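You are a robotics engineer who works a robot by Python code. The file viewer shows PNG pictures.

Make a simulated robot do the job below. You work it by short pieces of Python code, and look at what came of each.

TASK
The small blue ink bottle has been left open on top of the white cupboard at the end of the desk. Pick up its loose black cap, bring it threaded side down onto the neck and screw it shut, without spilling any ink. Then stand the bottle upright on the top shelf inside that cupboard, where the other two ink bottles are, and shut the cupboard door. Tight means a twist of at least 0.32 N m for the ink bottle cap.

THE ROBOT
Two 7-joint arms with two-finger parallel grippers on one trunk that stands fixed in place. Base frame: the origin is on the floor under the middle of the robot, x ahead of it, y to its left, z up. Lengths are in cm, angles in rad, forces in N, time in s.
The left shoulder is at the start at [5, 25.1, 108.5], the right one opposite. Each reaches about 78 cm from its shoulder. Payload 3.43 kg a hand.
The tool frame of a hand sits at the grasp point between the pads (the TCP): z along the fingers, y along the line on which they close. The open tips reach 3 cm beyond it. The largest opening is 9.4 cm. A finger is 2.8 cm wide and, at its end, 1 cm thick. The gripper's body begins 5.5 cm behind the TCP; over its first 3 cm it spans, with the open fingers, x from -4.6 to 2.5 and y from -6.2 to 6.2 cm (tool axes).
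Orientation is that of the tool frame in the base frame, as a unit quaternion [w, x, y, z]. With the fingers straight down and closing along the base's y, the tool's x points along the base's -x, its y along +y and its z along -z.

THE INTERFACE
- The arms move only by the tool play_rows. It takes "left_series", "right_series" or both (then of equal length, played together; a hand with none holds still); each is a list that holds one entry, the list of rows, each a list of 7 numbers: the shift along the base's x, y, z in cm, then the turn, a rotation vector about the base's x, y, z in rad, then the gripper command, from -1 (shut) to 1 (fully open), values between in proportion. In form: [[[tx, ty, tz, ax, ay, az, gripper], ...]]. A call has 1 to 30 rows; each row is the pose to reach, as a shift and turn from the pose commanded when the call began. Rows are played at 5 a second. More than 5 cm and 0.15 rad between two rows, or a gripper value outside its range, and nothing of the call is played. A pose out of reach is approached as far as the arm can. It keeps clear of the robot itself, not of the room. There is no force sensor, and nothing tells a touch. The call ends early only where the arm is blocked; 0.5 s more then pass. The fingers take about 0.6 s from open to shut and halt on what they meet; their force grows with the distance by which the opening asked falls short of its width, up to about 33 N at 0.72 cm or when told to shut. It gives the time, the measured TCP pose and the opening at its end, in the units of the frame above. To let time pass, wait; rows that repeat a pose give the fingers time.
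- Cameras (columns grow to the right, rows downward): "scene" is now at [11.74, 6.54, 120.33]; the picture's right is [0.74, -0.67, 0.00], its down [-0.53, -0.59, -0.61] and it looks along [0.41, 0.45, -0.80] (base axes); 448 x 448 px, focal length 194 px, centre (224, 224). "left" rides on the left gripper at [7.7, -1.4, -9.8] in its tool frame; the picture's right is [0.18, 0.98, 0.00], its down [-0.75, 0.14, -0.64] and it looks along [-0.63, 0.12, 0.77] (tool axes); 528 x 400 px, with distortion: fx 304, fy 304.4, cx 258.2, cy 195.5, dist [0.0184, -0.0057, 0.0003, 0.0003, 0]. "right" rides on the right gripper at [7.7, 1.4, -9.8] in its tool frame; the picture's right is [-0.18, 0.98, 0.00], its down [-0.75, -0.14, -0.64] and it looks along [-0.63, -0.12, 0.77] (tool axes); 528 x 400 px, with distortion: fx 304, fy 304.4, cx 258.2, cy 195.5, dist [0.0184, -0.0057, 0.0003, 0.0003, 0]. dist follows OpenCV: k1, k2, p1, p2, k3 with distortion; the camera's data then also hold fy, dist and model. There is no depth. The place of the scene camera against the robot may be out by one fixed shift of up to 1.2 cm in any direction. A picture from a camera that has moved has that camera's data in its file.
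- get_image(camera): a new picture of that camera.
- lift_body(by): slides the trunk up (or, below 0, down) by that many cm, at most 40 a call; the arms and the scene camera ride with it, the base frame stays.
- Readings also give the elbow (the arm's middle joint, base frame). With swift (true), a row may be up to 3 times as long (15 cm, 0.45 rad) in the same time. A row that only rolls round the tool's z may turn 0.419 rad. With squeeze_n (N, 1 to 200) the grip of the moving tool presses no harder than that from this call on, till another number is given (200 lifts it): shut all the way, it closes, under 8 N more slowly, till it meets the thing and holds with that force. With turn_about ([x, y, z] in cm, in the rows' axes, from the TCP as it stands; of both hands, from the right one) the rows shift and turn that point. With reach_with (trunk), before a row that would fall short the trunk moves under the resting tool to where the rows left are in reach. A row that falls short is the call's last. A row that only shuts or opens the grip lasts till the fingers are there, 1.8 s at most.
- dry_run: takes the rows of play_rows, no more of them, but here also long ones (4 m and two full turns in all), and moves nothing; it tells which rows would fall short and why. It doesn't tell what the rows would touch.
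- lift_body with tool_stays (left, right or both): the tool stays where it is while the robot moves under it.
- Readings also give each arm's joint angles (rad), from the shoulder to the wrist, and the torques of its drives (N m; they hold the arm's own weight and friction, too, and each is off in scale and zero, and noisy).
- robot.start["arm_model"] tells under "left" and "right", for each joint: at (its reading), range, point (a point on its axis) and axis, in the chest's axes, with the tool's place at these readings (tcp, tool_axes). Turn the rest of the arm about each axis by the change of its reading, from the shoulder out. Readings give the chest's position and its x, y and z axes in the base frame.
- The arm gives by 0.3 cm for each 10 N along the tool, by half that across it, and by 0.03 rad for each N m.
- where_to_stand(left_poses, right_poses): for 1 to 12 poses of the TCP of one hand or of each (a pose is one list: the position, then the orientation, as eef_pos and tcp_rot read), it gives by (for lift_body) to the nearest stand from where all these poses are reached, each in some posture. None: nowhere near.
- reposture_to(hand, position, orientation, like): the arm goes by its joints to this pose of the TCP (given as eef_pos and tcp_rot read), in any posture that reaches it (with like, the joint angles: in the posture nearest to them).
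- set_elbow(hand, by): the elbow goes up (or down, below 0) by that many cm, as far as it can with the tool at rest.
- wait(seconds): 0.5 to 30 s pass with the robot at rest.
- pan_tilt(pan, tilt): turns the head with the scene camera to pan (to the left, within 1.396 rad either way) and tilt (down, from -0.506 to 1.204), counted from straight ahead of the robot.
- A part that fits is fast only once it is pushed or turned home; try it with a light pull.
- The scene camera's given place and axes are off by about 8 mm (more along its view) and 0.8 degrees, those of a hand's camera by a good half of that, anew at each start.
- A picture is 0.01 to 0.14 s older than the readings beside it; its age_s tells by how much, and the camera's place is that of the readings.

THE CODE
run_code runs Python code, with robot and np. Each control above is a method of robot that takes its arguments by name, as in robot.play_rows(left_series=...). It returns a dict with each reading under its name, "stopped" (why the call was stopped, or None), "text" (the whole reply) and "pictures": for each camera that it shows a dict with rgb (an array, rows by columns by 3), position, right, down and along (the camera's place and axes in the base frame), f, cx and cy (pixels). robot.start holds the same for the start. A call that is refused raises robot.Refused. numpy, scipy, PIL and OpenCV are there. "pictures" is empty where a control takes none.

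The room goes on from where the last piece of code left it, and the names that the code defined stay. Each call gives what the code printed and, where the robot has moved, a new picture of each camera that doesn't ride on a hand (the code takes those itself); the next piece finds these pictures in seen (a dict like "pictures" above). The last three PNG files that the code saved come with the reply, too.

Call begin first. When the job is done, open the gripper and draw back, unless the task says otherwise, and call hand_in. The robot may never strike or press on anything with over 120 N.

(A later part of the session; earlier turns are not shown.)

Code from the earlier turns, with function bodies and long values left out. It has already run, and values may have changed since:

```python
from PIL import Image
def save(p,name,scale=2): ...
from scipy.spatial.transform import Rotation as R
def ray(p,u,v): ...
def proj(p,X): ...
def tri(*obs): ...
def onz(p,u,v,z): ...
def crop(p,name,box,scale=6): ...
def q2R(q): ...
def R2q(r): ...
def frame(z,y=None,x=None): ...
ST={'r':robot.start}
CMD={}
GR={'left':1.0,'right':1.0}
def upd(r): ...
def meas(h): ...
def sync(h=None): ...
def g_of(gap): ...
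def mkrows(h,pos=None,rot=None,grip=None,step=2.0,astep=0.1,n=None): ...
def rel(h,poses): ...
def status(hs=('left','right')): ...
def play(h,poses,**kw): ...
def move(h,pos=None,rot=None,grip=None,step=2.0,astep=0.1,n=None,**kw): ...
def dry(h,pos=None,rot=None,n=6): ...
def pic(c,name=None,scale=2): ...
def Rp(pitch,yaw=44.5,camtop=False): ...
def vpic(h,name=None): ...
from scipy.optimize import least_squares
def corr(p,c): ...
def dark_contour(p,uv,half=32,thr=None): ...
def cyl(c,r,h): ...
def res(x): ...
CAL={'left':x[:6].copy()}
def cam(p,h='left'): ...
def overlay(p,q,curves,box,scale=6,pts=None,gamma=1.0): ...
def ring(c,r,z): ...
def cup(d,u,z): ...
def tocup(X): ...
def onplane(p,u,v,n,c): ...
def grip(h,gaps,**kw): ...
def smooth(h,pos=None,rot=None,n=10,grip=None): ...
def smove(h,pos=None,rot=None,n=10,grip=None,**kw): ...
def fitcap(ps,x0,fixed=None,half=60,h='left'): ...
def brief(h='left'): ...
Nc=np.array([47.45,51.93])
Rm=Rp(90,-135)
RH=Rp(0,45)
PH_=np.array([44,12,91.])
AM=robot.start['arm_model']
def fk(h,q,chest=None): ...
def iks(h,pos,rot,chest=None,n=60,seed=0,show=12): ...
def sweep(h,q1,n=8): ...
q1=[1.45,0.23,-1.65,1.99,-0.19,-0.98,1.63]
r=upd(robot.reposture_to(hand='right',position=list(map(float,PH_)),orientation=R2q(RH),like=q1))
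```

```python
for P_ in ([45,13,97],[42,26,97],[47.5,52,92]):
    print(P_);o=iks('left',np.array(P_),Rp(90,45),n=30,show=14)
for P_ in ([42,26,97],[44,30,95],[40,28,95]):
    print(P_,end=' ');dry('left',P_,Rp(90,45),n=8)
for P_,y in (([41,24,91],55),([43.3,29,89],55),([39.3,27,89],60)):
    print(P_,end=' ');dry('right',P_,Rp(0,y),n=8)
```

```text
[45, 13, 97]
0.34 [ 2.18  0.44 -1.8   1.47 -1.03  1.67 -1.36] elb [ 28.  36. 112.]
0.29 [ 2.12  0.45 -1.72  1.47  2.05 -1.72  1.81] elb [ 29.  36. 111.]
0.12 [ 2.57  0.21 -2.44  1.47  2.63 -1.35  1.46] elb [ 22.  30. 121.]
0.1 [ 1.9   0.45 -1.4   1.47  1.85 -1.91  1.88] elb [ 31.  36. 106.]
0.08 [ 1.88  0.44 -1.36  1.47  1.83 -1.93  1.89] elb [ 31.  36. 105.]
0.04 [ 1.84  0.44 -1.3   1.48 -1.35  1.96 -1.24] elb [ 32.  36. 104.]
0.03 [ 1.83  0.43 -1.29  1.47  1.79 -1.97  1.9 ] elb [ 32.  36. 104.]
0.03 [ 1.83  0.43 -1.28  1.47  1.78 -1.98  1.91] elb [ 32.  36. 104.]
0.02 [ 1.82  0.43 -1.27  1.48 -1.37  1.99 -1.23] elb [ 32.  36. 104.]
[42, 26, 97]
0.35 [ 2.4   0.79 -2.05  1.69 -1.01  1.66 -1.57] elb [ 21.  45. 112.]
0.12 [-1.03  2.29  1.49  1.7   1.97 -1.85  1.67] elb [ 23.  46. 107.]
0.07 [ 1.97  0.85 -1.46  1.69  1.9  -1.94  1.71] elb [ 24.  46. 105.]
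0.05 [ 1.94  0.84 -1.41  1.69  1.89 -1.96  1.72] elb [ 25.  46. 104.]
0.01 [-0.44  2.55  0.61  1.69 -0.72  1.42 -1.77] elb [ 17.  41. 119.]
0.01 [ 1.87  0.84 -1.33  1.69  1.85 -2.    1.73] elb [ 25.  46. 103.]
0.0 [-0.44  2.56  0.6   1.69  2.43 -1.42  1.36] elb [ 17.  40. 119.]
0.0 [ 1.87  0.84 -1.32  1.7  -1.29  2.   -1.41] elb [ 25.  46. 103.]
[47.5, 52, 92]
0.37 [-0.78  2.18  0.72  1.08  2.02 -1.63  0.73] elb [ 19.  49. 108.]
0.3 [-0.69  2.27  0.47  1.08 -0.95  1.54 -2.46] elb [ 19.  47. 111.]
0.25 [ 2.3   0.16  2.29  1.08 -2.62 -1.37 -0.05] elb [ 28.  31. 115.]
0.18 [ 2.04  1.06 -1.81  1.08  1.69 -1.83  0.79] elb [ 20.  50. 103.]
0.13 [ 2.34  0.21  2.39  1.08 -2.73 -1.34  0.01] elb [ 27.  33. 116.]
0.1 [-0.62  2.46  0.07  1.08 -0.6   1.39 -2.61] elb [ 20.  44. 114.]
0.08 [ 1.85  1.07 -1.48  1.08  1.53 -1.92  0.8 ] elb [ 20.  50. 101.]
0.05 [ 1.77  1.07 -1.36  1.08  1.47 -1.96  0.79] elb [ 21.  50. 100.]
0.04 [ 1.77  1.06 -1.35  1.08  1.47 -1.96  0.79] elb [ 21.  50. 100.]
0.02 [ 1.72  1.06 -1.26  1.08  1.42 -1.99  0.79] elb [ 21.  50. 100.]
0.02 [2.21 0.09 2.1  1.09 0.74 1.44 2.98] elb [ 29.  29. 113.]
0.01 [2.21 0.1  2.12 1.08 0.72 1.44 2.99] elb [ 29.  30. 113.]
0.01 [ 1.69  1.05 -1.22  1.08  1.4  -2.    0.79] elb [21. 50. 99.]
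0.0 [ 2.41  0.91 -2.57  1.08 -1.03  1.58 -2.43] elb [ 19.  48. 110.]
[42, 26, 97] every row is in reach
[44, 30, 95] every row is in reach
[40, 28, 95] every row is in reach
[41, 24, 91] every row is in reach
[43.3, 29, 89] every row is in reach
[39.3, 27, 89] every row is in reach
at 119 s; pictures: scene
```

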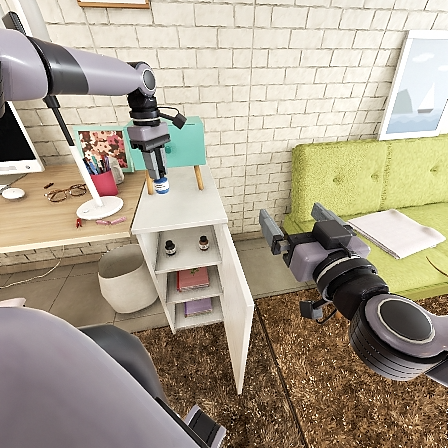

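```python
M=np.array([42,32.])
smove('left',[*M,95],Rp(90,100),n=18);brief()
RH=Rp(0,57);dR=RH.apply([0,0,1])
GRP=np.array([*M,95-7.8+1.85])-1.0*dR
smove('right',GRP-9*dR,RH,n=12);brief('right')
status()
R1=vpic('right','a.png');L25=vpic('left','b.png')
```

```text
cmd [42. 32. 95.] pos [41.85, 32.07, 94.83] gap 2.62 j7 2.279 tq [9.78, 5.84, 4.25, -3.02, 0.01, -0.02, 0.0]
cmd [36.55 23.61 89.05] pos [36.55, 23.65, 88.97] gap 9.38 j7 1.731 tq [14.93, -1.05, 6.06, -1.13, -1.4, -0.27, -0.07]
left pos [41.85, 32.11, 94.81] q [0.001, 0.765, -0.644, -0.001] gap 2.62 
   j [-0.473, 2.351, 0.632, 1.707, 2.246, -1.494, 2.278] elb [16.4, 45.48, 115.23] 
   tq [10.03, 5.45, 4.37, -3.14, 0.01, -0.04, -0.01]
right pos [36.55, 23.65, 88.97] q [0.621, -0.339, 0.62, 0.339] gap 9.38 
   j [1.466, -0.112, -1.738, 1.792, -0.234, -0.93, 1.731] elb [34.16, -19.94, 92.96] 
   tq [14.93, -1.05, 6.06, -1.13, -1.4, -0.27, -0.07]
chest [-0.02, -0.02, 96.38] t 126.1
at 126 s; pictures: scene, a.png, b.png
```

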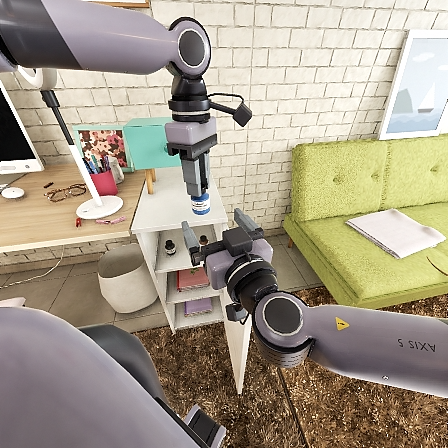

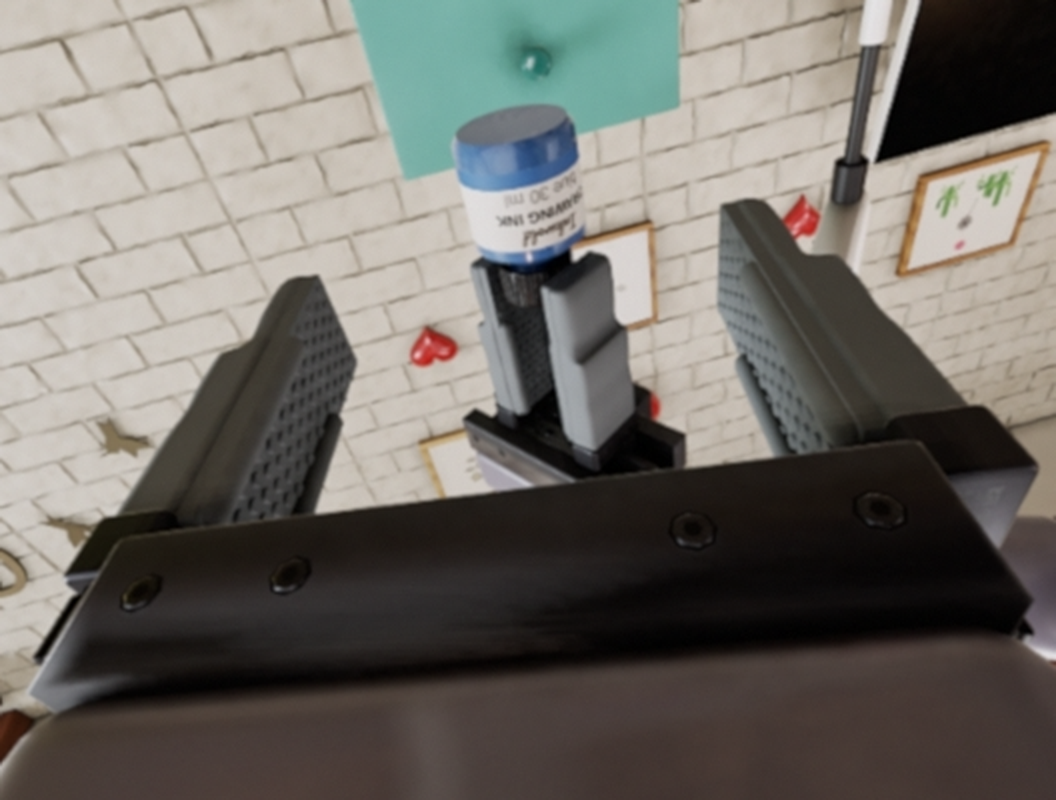

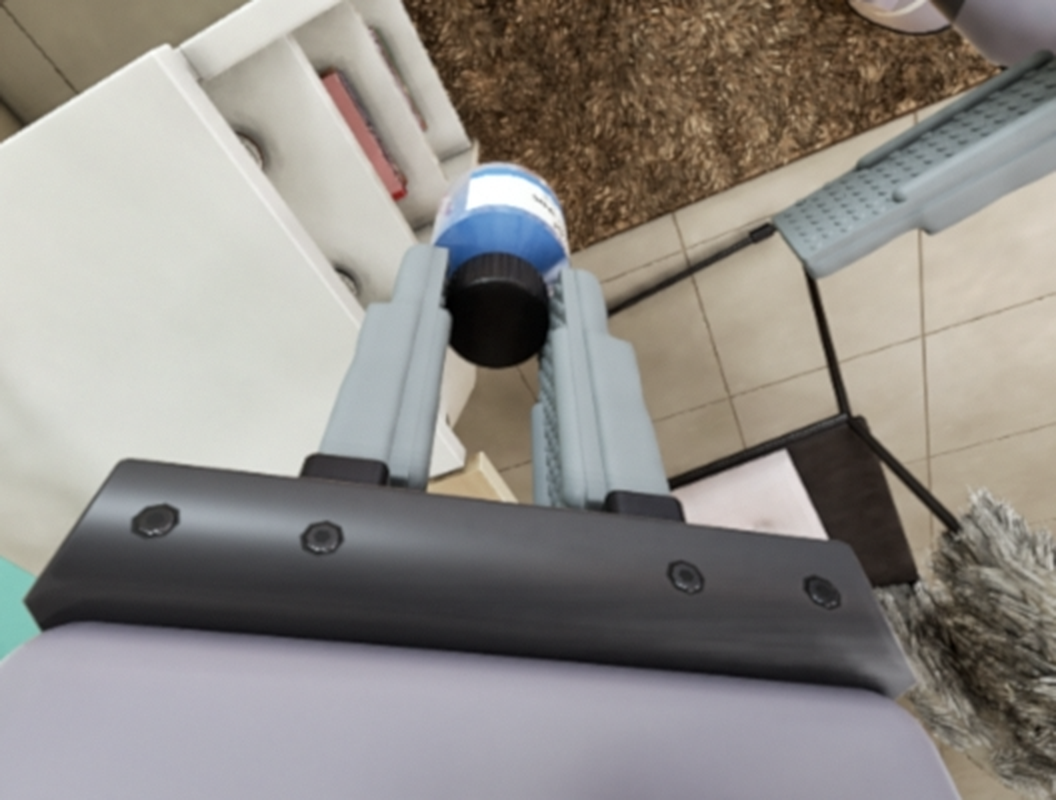

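```python
def tipsW(h,gap=None):
    t,r=meas(h);g=(ST['r'][h+'_finger_gap'] if gap is None else gap)/2
    return t+r.apply(np.array([[sx*1.4,sy*g,3.0] for sy in(-1,1) for sx in (1,-1)]))
print(proj(cam(L25),tipsW('right')).round(1),'seen (386,110),(407,139)')
tl=meas('left')[0]
GRP=np.array([tl[0],tl[1],tl[2]-7.8+1.85])-1.0*dR
smove('right',GRP,RH,n=10);brief('right')
grip('right',[7.5,6,5.2,5.2],squeeze_n=7);brief('right')
R2=vpic('right','a.png');L26=vpic('left')
overlay(L26,cam(L26),[],(150,30,380,200),5,pts=tipsW('right')).save('b.png')
```

```text
[[302.6 -49.3]
 [311.2 -47.3]
 [382.6 107.2]
 [399.1 128.6]] seen (386,110),(407,139)
cmd [41.31 31.27 88.86] pos [40.59, 30.59, 88.88] gap 9.38 j7 1.754 tq [15.74, -2.71, 6.21, -1.42, -1.15, -0.15, 0.0]
cmd [41.31 31.27 88.86] pos [40.6, 30.64, 88.9] gap 5.31 j7 1.766 tq [15.48, -2.51, 6.0, -1.7, -1.1, -0.23, -0.04]
at 132 s; pictures: scene, a.png, b.png
```

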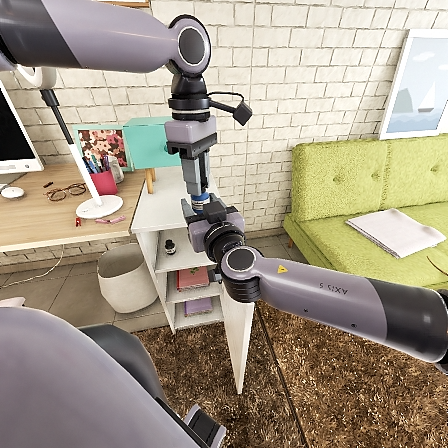

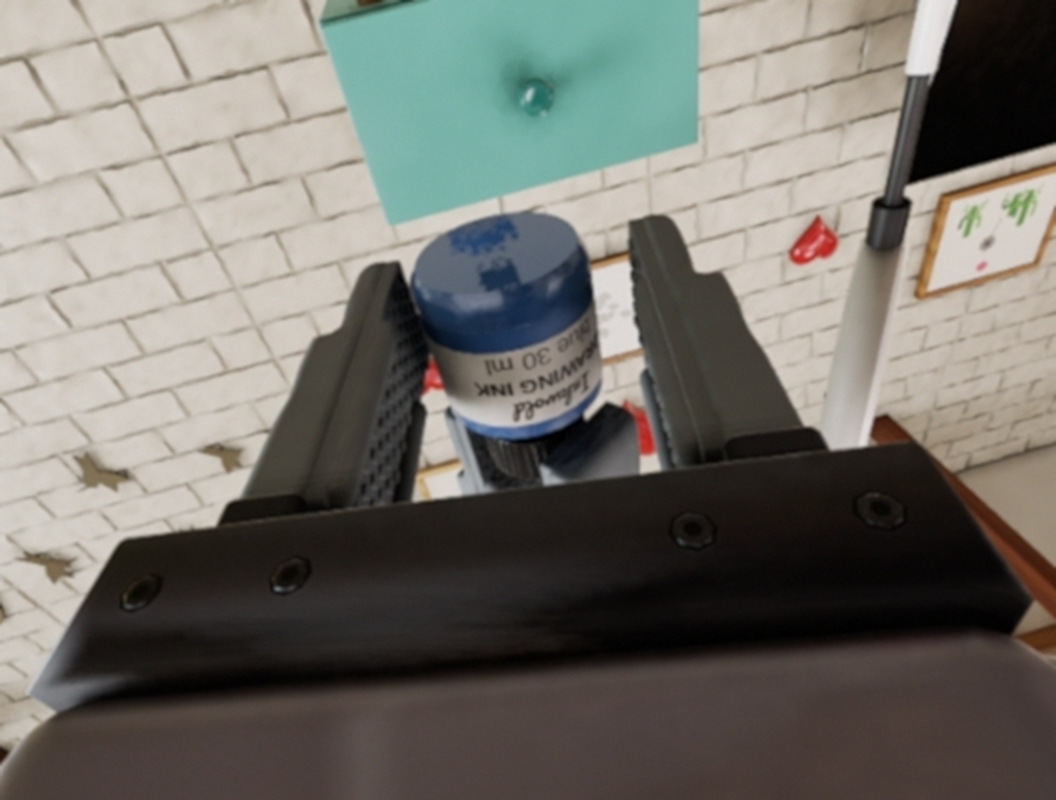

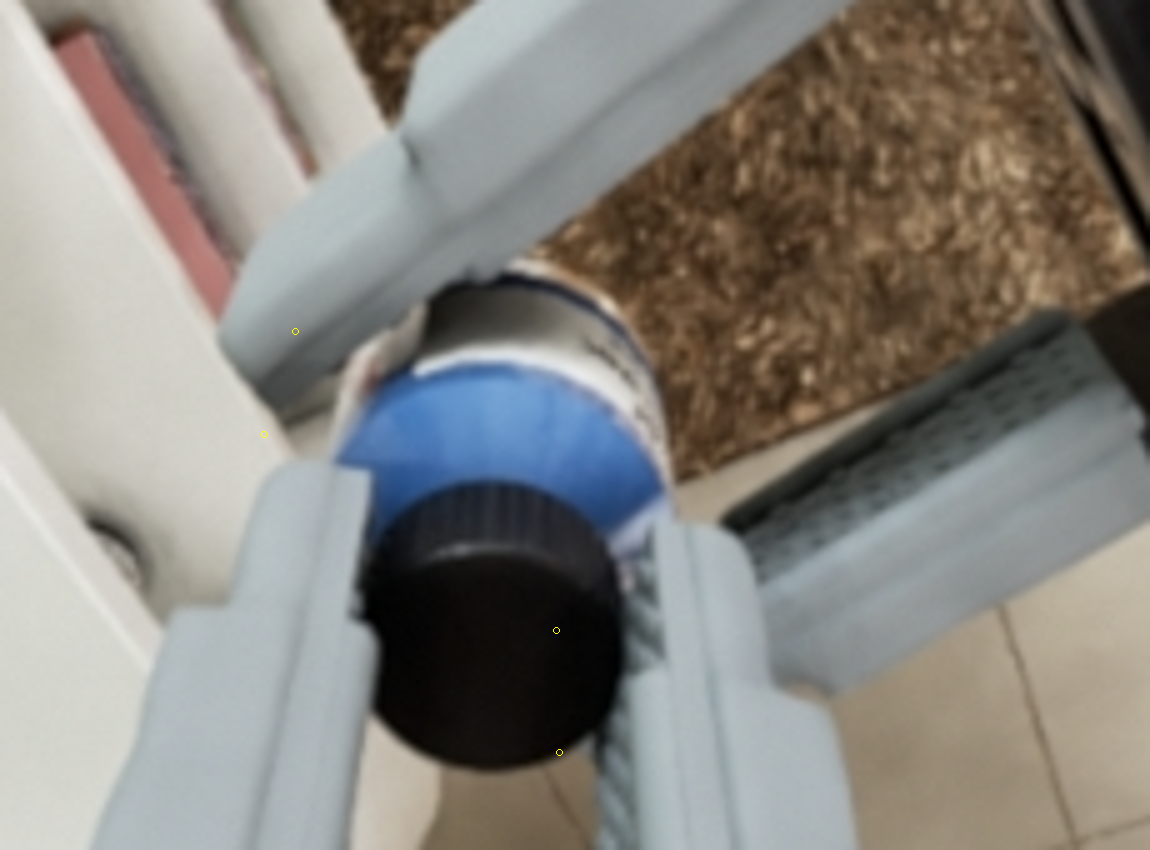

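```python
print(ST['r']['text'])
print(robot.dry_run(right_series=[[[0.3,0.5,0,0,0,0,GR['right']],[0.6,1.0,0,0,0,0,GR['right']]]])['text'])
# calibrate right camera on its own fingertips (open in R1, 5.3 in R2)
def tool_pts(p,pts): t,r=p['tcp'];return t+r.apply(pts)
def tp(g): return np.array([[sx*1.4,sy*g/2,3.0] for sy in(-1,1) for sx in (1,-1)])
print(proj(R1,tool_pts(R1,tp(9.38))).round(1));print(proj(R2,tool_pts(R2,tp(5.31))).round(1))
a1=np.array(overlay(R1,R1,[],(130,80,410,220),5,pts=tool_pts(R1,tp(9.38)),gamma=0.7))
a2=np.array(overlay(R2,R2,[],(130,80,410,220),5,pts=tool_pts(R2,tp(5.31)),gamma=0.7))
Image.fromarray(np.vstack([a1,a2])).save('a.png')
```

```text
time: 131.9
left_eef_pos: [41.85, 32.09, 94.81]
left_tcp_rot: [0.001, 0.765, -0.644, -0.001]
left_finger_gap: 2.62
left_joint angles: [-0.471, 2.353, 0.634, 1.703, 2.25, -1.497, 2.278]
left_joint torques: [9.92, 5.17, 4.31, -3.23, 0.02, -0.06, 0.0]
left_elbow: [16.23, 45.38, 114.93]
right_eef_pos: [40.6, 30.64, 88.9]
right_tcp_rot: [0.62, -0.338, 0.622, 0.338]
right_finger_gap: 5.31
right_joint angles: [1.461, -0.319, -1.719, 1.382, -0.225, -0.728, 1.766]
right_joint torques: [15.48, -2.51, 6.0, -1.7, -1.1, -0.23, -0.04]
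right_elbow: [32.59, -13.55, 92.82]
right joints allow a turn about the tool's z of: [0.349, 0.0]
trunk travel left (down, up): [-18.0, 25.2]
chest position: [-0.04, -0.09, 96.17]
chest axes: [[1.0, 0.0, -0.0001], [0.0, 1.0, 0.0], [0.0001, 0.0, 1.0]]
head pan, tilt: [0.6, 0.648]
right hand would fall short: row 1, 2 (row 1: the arm would meet the robot's body; short by 0.6 cm and 0.0 rad; no clear posture reaches the last pose from here; it does with the tool turned by [-0.157, 0.105, 0.192] rad about the base axes; with reach_with the robot looks for a place from which the rows are in reach)
[[155.4 141.7]
 [176.4 187.3]
 [358.  107. ]
 [356.6 160.2]]
[[196.2 138.2]
 [212.8 184.6]
 [309.7 118.8]
 [314.  169.4]]
at 132 s; pictures: scene, a.png
```

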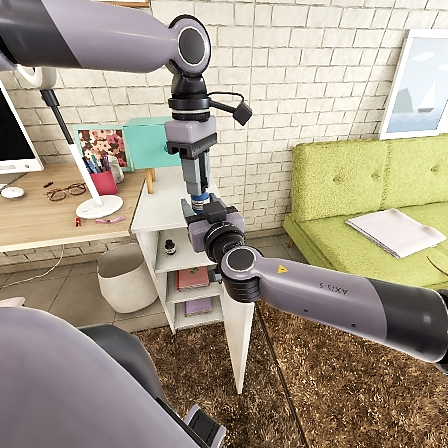

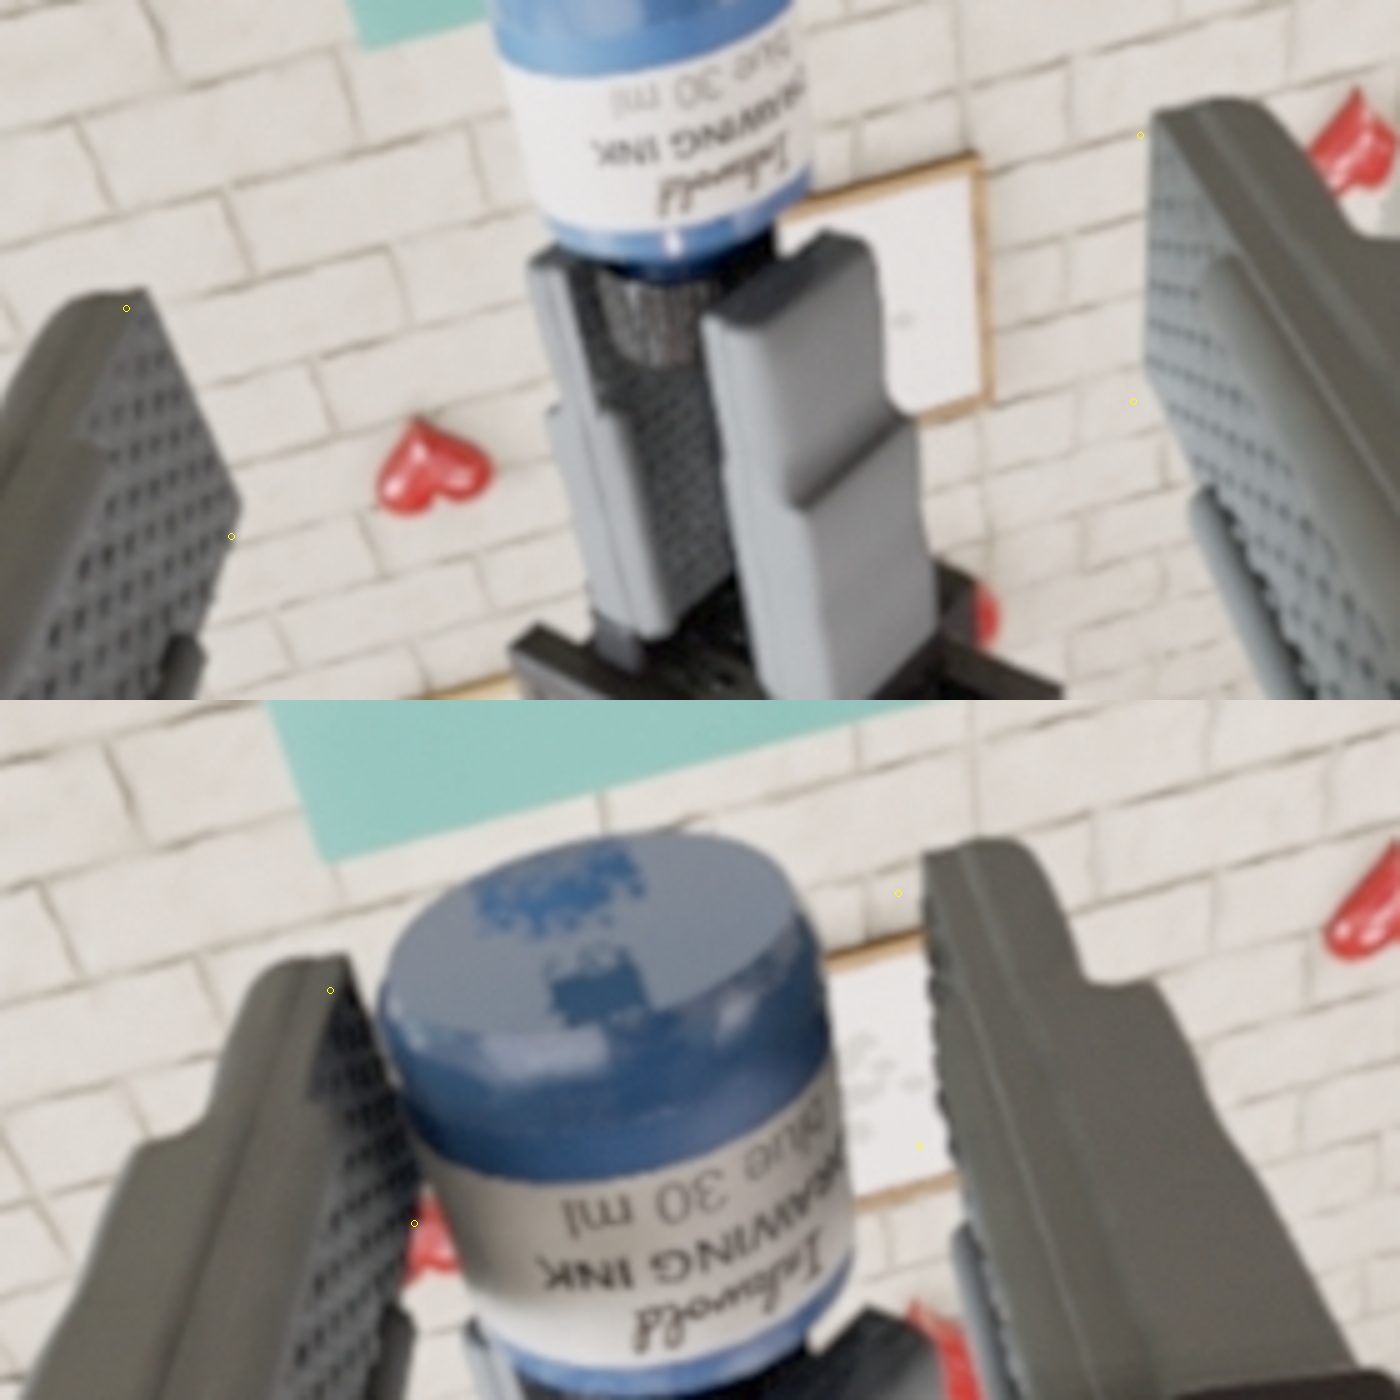

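```python
g=GR['right']
def dr(h,rows): print(rows[-1],robot.dry_run(**{h+'_series':[[list(map(float,r_))+[GR[h]] for r_ in rows]]})['text'])
dr('right',[[0,0,-3,0,0,0],[0.8,1.3,-3,0,0,0]])
dr('right',[[*(-2*dR),0,0,0]])
dr('left',[[*(-1.5*dR),0,0,0]])
dr('left',[[*(-1.5*dR),0,0,0],[*(-1.5*dR),0,0,-0.8],[*(-1.5*dR),0,0,-1.6],[*(-1.5*dR),0,0,-2.4]])
```

```text
[0.8, 1.3, -3, 0, 0, 0] right hand would fall short: row 1, 2 (row 1: the arm would meet the robot's body; short by 1.0 cm and 0.0 rad; no clear posture reaches the last pose from here; it does with the tool turned by [-0.157, 0.105, 0.192] rad about the base axes; with reach_with the robot looks for a place from which the rows are in reach)
[np.float64(-1.0892780700300537), np.float64(-1.6773411358908477), np.float64(-0.0), 0, 0, 0] every row is in reach
[np.float64(-0.8169585525225402), np.float64(-1.2580058519181359), np.float64(-0.0), 0, 0, 0] every row is in reach
[np.float64(-0.8169585525225402), np.float64(-1.2580058519181359), np.float64(-0.0), 0, 0, -2.4] every row is in reach
at 132 s; pictures: scene
```

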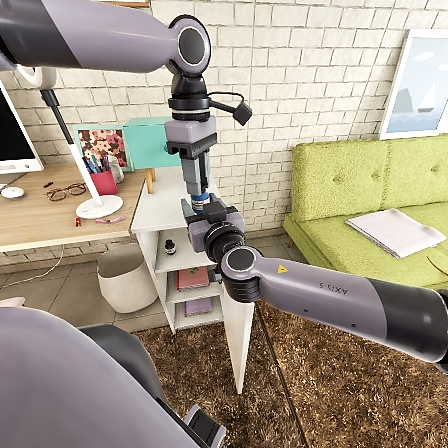

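```python
sync('right');CMD['right']=(CMD['right'][0],RH)
grip('right',[7,7]);brief('right')
smove('right',CMD['right'][0]-3*dR,RH,n=5);brief('right')
sync('right')
tr,rr=meas('right');dRm=rr.apply([0,0,1])
want=tr+1.0*dRm
off=CMD['left'][0]-meas('left')[0]
smove('left',np.array([want[0],want[1],meas('left')[0][2]])+off,n=8);brief()
grip('right',[5.6,4.8,4.8],squeeze_n=7);brief('right')
status()
R3=vpic('right');L27=vpic('left')
overlay(R3,R3,[],(160,80,360,260),6,gamma=0.7).save('a.png')
overlay(L27,cam(L27),[],(150,30,380,200),5,pts=tipsW('right')).save('b.png')
```

```text
cmd [40.6  30.64 88.9 ] pos [40.68, 30.56, 88.74] gap 7.0 j7 1.766 tq [16.46, -2.01, 6.19, -1.71, -1.1, -0.23, -0.04]
cmd [38.97 28.12 88.9 ] pos [39.14, 27.91, 88.97] gap 7.0 j7 1.738 tq [15.46, -1.67, 6.38, -1.41, -1.26, -0.23, -0.07]
cmd [39.83 28.65 95.  ] pos [39.85, 28.78, 94.87] gap 2.62 j7 2.4 tq [9.44, 4.96, 4.32, -3.38, 0.07, -0.02, 0.0]
cmd [39.14 27.91 88.97] pos [39.15, 28.1, 88.95] gap 4.88 j7 1.74 tq [15.76, -2.23, 6.06, -1.41, -1.18, -0.2, -0.03]
left pos [39.86, 28.8, 94.88] q [0.001, 0.765, -0.644, -0.001] gap 2.62 
   j [-0.457, 2.368, 0.679, 1.815, 2.267, -1.464, 2.398] elb [16.14, 44.8, 115.74] 
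   tq [9.61, 4.72, 4.16, -3.32, 0.01, -0.05, -0.01]
right pos [39.15, 28.1, 88.95] q [0.619, -0.339, 0.622, 0.339] gap 4.88 
   j [1.45, -0.236, -1.719, 1.543, -0.229, -0.805, 1.74] elb [33.03, -16.26, 92.81] 
   tq [15.76, -2.23, 6.06, -1.41, -1.18, -0.2, -0.03]
chest [0.03, 0.09, 96.44] t 138.4
at 138 s; pictures: scene, a.png, b.png
```

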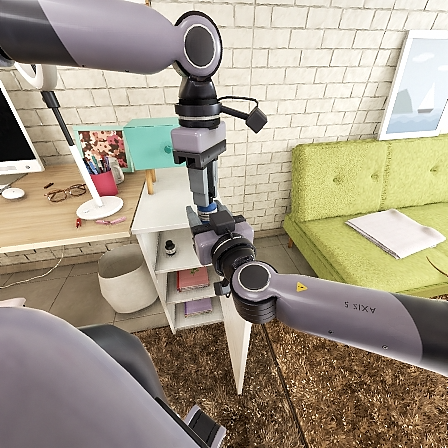

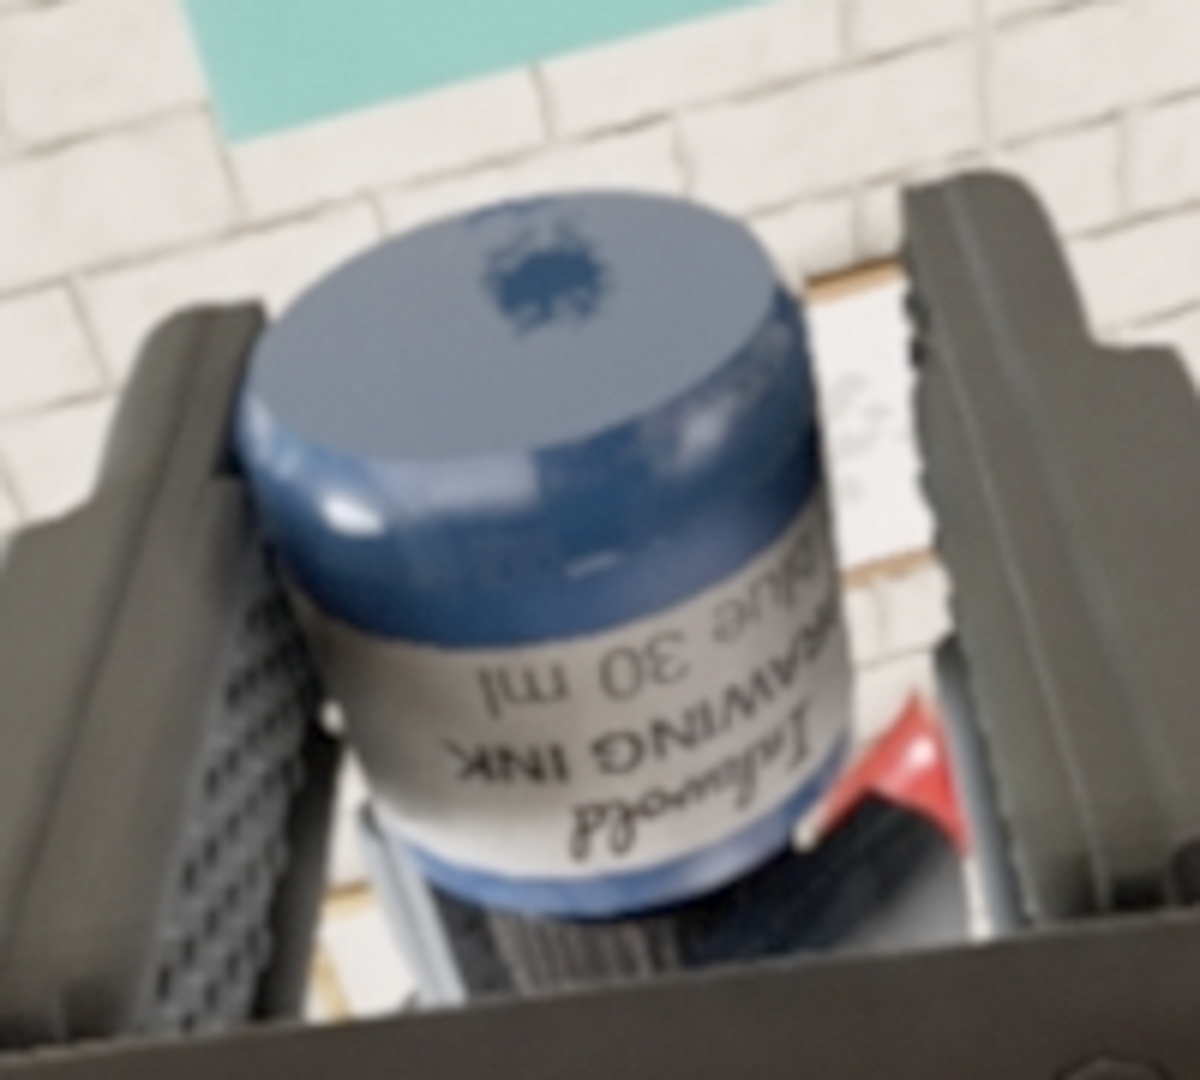

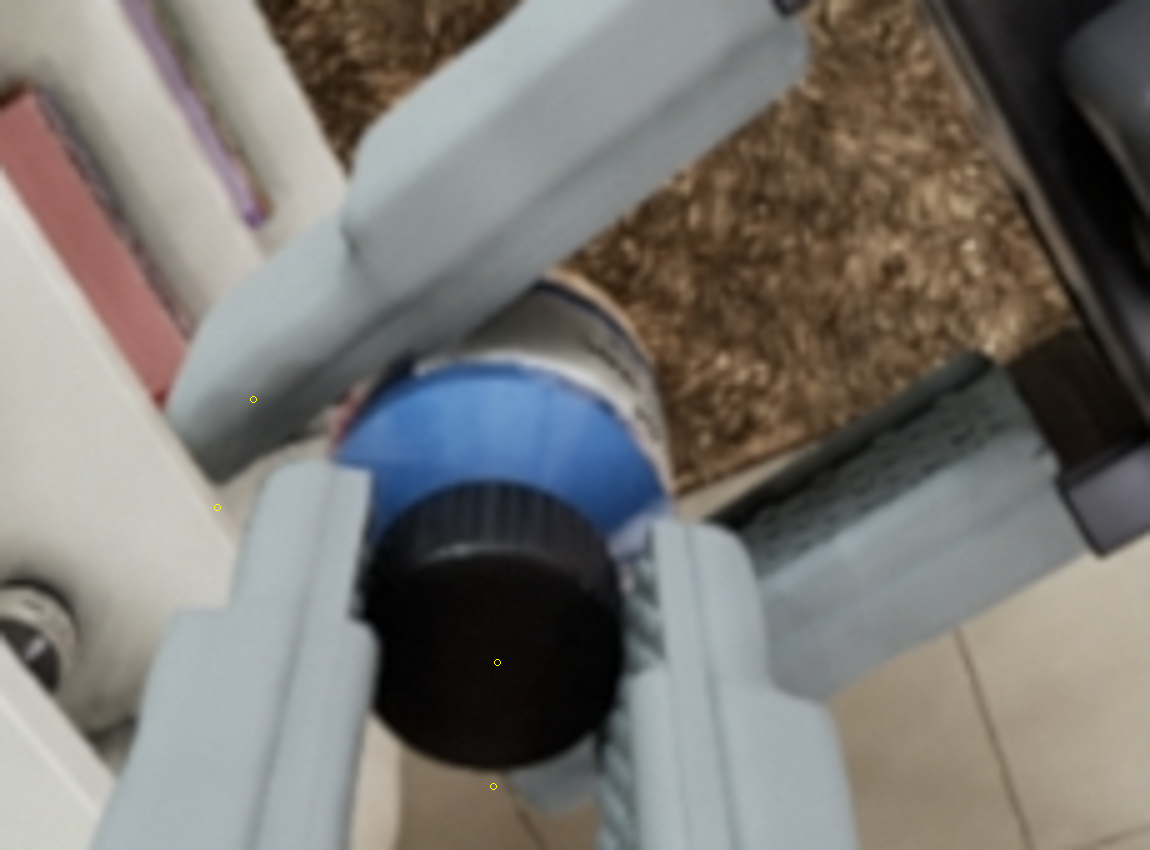

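```python
fo=[(R1,tp(9.38)[0],(130+146/5,80+288/5)),(R1,tp(9.38)[1],(130+242/5,80+500/5)),(R1,tp(9.38)[2],(130+1153/5,80+113/5)),(R1,tp(9.38)[3],(130+1147/5,80+372/5)),
(R2,tp(5.31)[0],(130+347/5,80+253/5)),(R2,tp(5.31)[2],(130+922/5,80+155/5)),(R3,tp(4.88)[0],(203.8,130.5)),(R3,tp(4.88)[2],(310.5,111))]
def rs(c): return np.r_[np.concatenate([proj(corr(p,c),tool_pts(p,X))[0]-uv for p,X,uv in fo]),c[:3]/0.4,c[3:]/0.007]
f=least_squares(rs,np.zeros(6));CAL['right']=f.x;print(f.x.round(3),f.fun.round(1))
q=cam(R3,'right');t,r=R3['tcp']
for zb in (86.8,87.05,87.3):
    X=onz(q,245.8,134.2,zb);print(zb,r.inv().apply(X-t).round(2))
tl=meas('left')[0]
overlay(R3,q,[ring(tl,1.7,tl[2]-7.8),ring(tl,1.96,tl[2]-7.5),ring(tl,1.96,tl[2]-4.2)],(160,80,360,260),5,gamma=0.7).save('a.png')
```

```text
[-0.166  0.195 -0.043 -0.005  0.001 -0.001] [-0.5 -1.5  0.9  2.2  0.7 -1.1 -0.   0.7  0.1  2.  -1.4  2.3  1.3 -2.9
 -1.  -1.3 -0.4  0.5 -0.1 -0.7  0.2 -0.2]
86.8 [ 2.15 -0.23  0.32]
87.05 [ 1.9  -0.31  0.8 ]
87.3 [ 1.64 -0.37  1.26]
at 138 s; pictures: a.png
```

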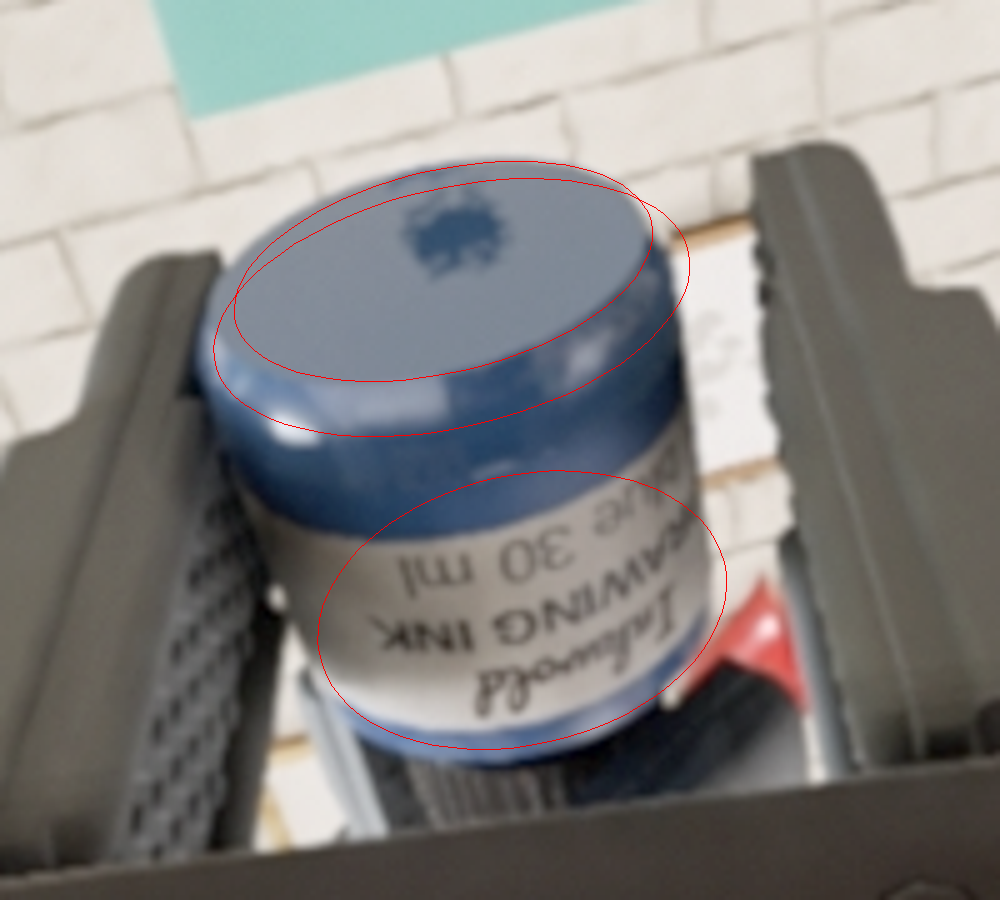

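```python
yR=RH.apply([0,1,0])
smove('right',CMD['right'][0]-0.22*yR,n=3);brief('right')
t,r=meas('right');print('bottle in right tool',r.inv().apply(meas('left')[0]-t).round(2))
grip('right',[0,0,0],squeeze_n=7);brief('right');brief()
grip('right',[0,0,0],squeeze_n=200);brief('right');brief()
grip('left',[0,0,0],squeeze_n=200);brief('right');brief()
R4=vpic('right');L28=vpic('left')
Image.fromarray(np.hstack([np.array(overlay(R4,R4,[],(160,80,360,260),3,gamma=0.7)),np.array(overlay(L28,L28,[],(150,30,350,210),3))])).save('a.png')
```

```text
cmd [39.32 27.79 88.97] pos [39.2, 27.99, 88.89] gap 4.88 j7 1.74 tq [16.8, -1.78, 6.3, -1.1, -1.07, -0.1, -0.07]
bottle in right tool [-5.99 -0.1   1.02]
cmd [39.32 27.79 88.97] pos [39.22, 28.02, 88.89] gap 4.09 j7 1.74 tq [15.41, -3.4, 6.36, -0.58, -1.25, 0.13, -0.07]
cmd [39.83 28.65 95.  ] pos [39.89, 28.81, 94.92] gap 2.62 j7 2.398 tq [9.8, 5.43, 4.65, -3.36, 0.21, 0.32, 0.01]
cmd [39.32 27.79 88.97] pos [39.23, 27.99, 88.88] gap 4.03 j7 1.74 tq [16.19, -3.27, 6.14, -0.72, -1.14, 0.08, -0.03]
cmd [39.83 28.65 95.  ] pos [39.89, 28.78, 94.92] gap 2.62 j7 2.398 tq [9.81, 4.33, 4.59, -3.55, 0.06, 0.29, -0.01]
cmd [39.32 27.79 88.97] pos [39.22, 27.97, 88.86] gap 4.03 j7 1.74 tq [16.86, -3.51, 6.28, -1.41, -1.18, 0.04, -0.08]
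cmd [39.83 28.65 95.  ] pos [39.9, 28.75, 94.77] gap 2.61 j7 2.4 tq [9.43, 4.5, 4.3, -3.45, 0.26, 0.18, -0.05]
at 142 s; pictures: scene, a.png
```

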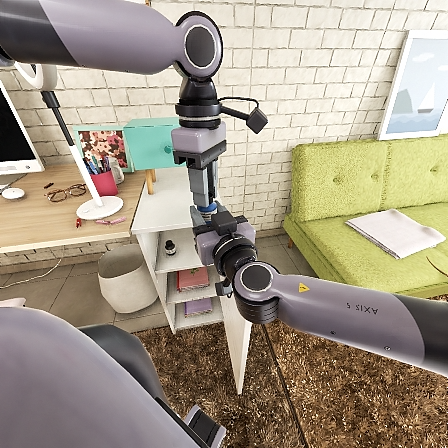

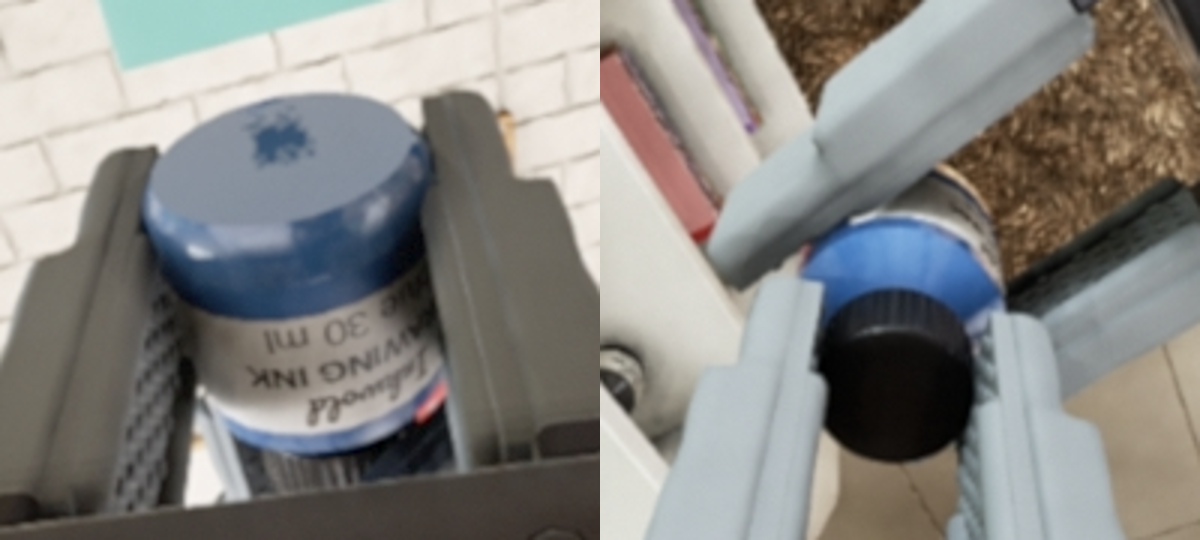

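```python
yaw=100;LOG=[];ims=[]
def turnstep(d):
    global yaw
    yaw-=d
    ok=move('left',CMD['left'][0]-[0,0,0.3*d/360],Rp(90,yaw),astep=0.07)
    r=ST['r'];xl=meas('left')[1].apply([-1,0,0]);ym=np.degrees(np.arctan2(xl[1],xl[0]))
    LOG.append((yaw,ym,r['left_joint torques'][6]))
    print(yaw,round(ym,1),'L',r['left_eef_pos'],r['left_finger_gap'],'tq',r['left_joint torques'][3:],'R',r['right_finger_gap'],r['right_joint torques'][3:])
    return ok,r['left_joint torques'][6]
for k in range(12):
    ok,tq=turnstep(8)
    if k%3==2 or tq<-0.42:
        p=vpic('right');ims.append(np.array(overlay(p,p,[],(190,90,330,250),2,gamma=0.7)))
    if not ok or tq<-0.42: break
Image.fromarray(np.hstack(ims)).save('a.png')
```

```text
92 92.3 L [39.99, 28.7, 94.86] 2.61 tq [-3.31, 0.09, 0.01, -0.08] R 4.03 [-1.65, -1.44, -0.14, 0.0]
84 83.9 L [40.0, 28.72, 94.89] 2.61 tq [-3.47, 0.01, -0.15, -0.07] R 4.03 [-1.75, -0.87, -0.24, 0.03]
76 76.0 L [39.96, 28.69, 94.88] 2.61 tq [-2.53, 0.27, -0.2, -0.06] R 4.03 [-1.91, -1.23, -0.25, 0.0]
68 68.0 L [39.97, 28.73, 94.85] 2.61 tq [-2.91, 0.2, -0.3, -0.1] R 4.03 [-2.29, -1.24, -0.4, 0.06]
60 60.7 L [39.97, 28.72, 94.87] 2.61 tq [-1.87, 0.3, -0.34, -0.31] R 4.03 [-2.02, -1.25, -0.25, 0.05]
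52 52.6 L [39.69, 28.82, 94.96] 2.61 tq [-2.17, -0.04, -0.48, -0.38] R 4.03 [-2.51, -1.05, -0.31, 0.07]
44 45.3 L [39.93, 28.82, 94.85] 2.61 tq [-2.0, 0.1, -0.72, -0.55] R 4.02 [-2.61, -1.02, -0.12, 0.06]
at 148 s; pictures: scene, a.png
```

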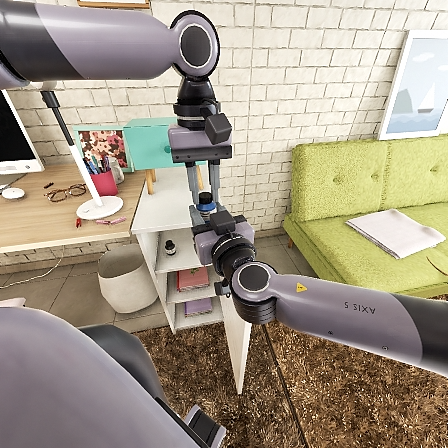

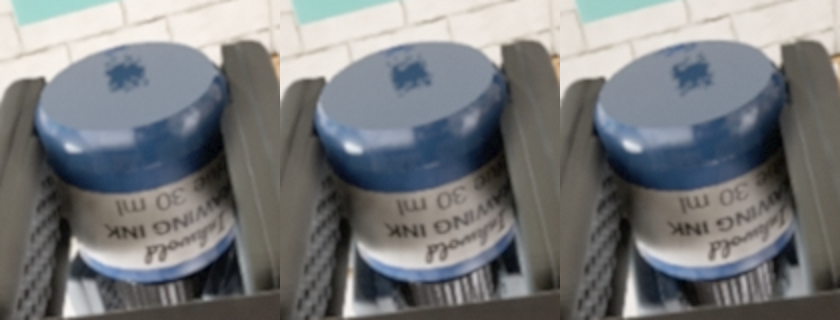

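```python
for k in range(3):
    upd(robot.wait(seconds=0.5));brief()
turnstep(3)
for k in range(2):
    upd(robot.wait(seconds=0.5));brief()
R5=vpic('right');L29=vpic('left')
Image.fromarray(np.hstack([np.array(overlay(R5,R5,[],(160,80,360,260),3,gamma=0.7)),np.array(overlay(L29,L29,[],(150,30,350,210),3))])).save('a.png')
```

```text
cmd [39.83 28.65 94.95] pos [39.92, 28.84, 94.84] gap 2.61 j7 1.508 tq [9.69, 4.87, 4.49, -1.98, 0.19, -0.64, -0.49]
cmd [39.83 28.65 94.95] pos [39.92, 28.84, 94.84] gap 2.61 j7 1.508 tq [9.77, 4.84, 4.51, -2.02, 0.2, -0.64, -0.47]
cmd [39.83 28.65 94.95] pos [39.92, 28.84, 94.84] gap 2.61 j7 1.508 tq [9.78, 4.82, 4.58, -2.1, 0.21, -0.65, -0.46]
41 42.1 L [39.94, 28.83, 94.83] 2.61 tq [-1.26, 0.61, -0.39, -0.49] R 3.94 [-2.84, -1.15, -0.07, 0.04]
cmd [39.83 28.65 94.95] pos [39.93, 28.85, 94.82] gap 2.61 j7 1.457 tq [9.77, 4.86, 4.92, -1.58, 0.7, -0.42, -0.45]
cmd [39.83 28.65 94.95] pos [39.93, 28.85, 94.82] gap 2.61 j7 1.457 tq [9.68, 5.05, 4.89, -1.64, 0.7, -0.44, -0.45]
at 151 s; pictures: scene, a.png
```

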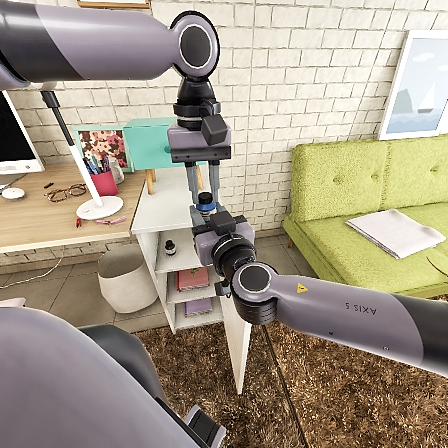

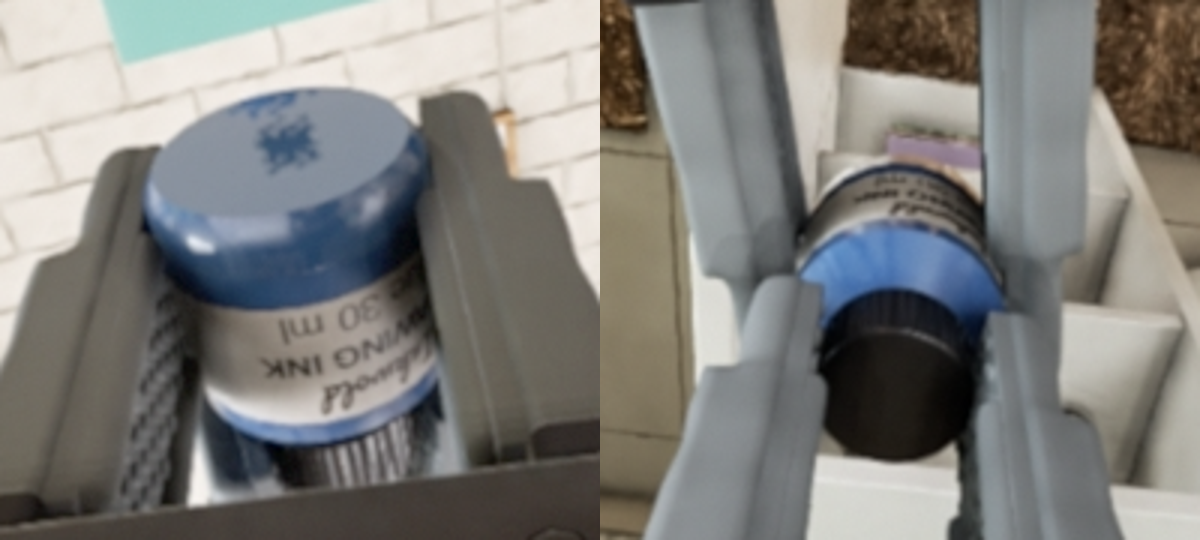

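```python
turnstep(4);turnstep(4)
upd(robot.wait(seconds=0.5));brief()
R6=vpic('right');L30=vpic('left')
Image.fromarray(np.hstack([np.array(overlay(R6,R6,[],(160,80,360,260),3,gamma=0.7)),np.array(overlay(L30,L30,[],(150,30,350,210),3))])).save('a.png')
```

```text
37 38.3 L [39.86, 28.76, 94.69] 2.61 tq [-1.03, 0.77, -0.33, -0.61] R 3.9 [-2.46, -0.95, -0.19, 0.01]
33 34.3 L [39.91, 28.76, 94.68] 2.61 tq [-1.59, 0.77, -0.53, -0.6] R 3.89 [-2.69, -1.06, -0.08, 0.02]
cmd [39.83 28.65 94.94] pos [39.91, 28.76, 94.68] gap 2.61 j7 1.326 tq [9.41, 4.94, 4.77, -1.33, 0.78, -0.45, -0.59]
at 152 s; pictures: scene, a.png
```

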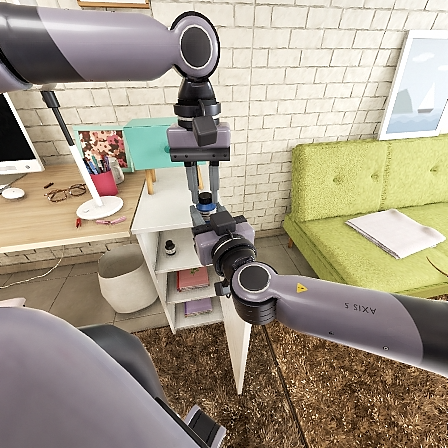

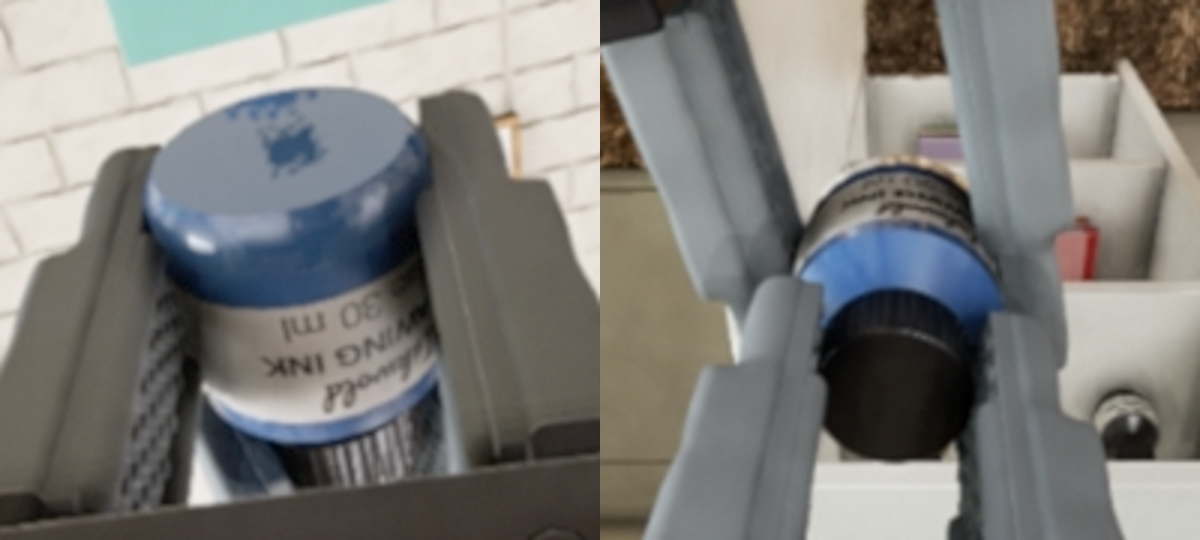

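```python
grip('right',[0,0],squeeze_n=10);grip('right',[0,0],squeeze_n=3)
grip('right',[4.5,5.5,7,7.5]);brief('right');brief()
smove('right',CMD['right'][0]-9*dR,n=10);brief('right')
R7=vpic('right');L31=vpic('left')
tl=meas('left')[0]
Image.fromarray(np.hstack([np.array(overlay(R7,cam(R7,'right'),[ring(tl,1.7,tl[2]-7.8),ring(tl,1.96,tl[2]-4.2),ring(tl,1.33,tl[2]-3.2)],(180,20,340,200),5,gamma=0.7)),np.array(overlay(L31,L31,[],(190,50,310,200),6))])).save('a.png')
```

```text
cmd [39.32 27.79 88.97] pos [39.48, 27.82, 88.95] gap 7.47 j7 1.754 tq [15.67, -2.39, 6.15, -1.78, -1.28, -0.16, -0.01]
cmd [39.83 28.65 94.94] pos [39.8, 28.83, 94.81] gap 2.61 j7 1.307 tq [9.73, 4.83, 4.59, -2.84, 0.03, -0.08, 0.0]
cmd [34.42 20.24 88.97] pos [34.35, 20.45, 88.95] gap 7.47 j7 1.721 tq [14.74, -1.96, 6.06, -1.36, -1.49, -0.09, -0.01]
at 158 s; pictures: scene, a.png
```

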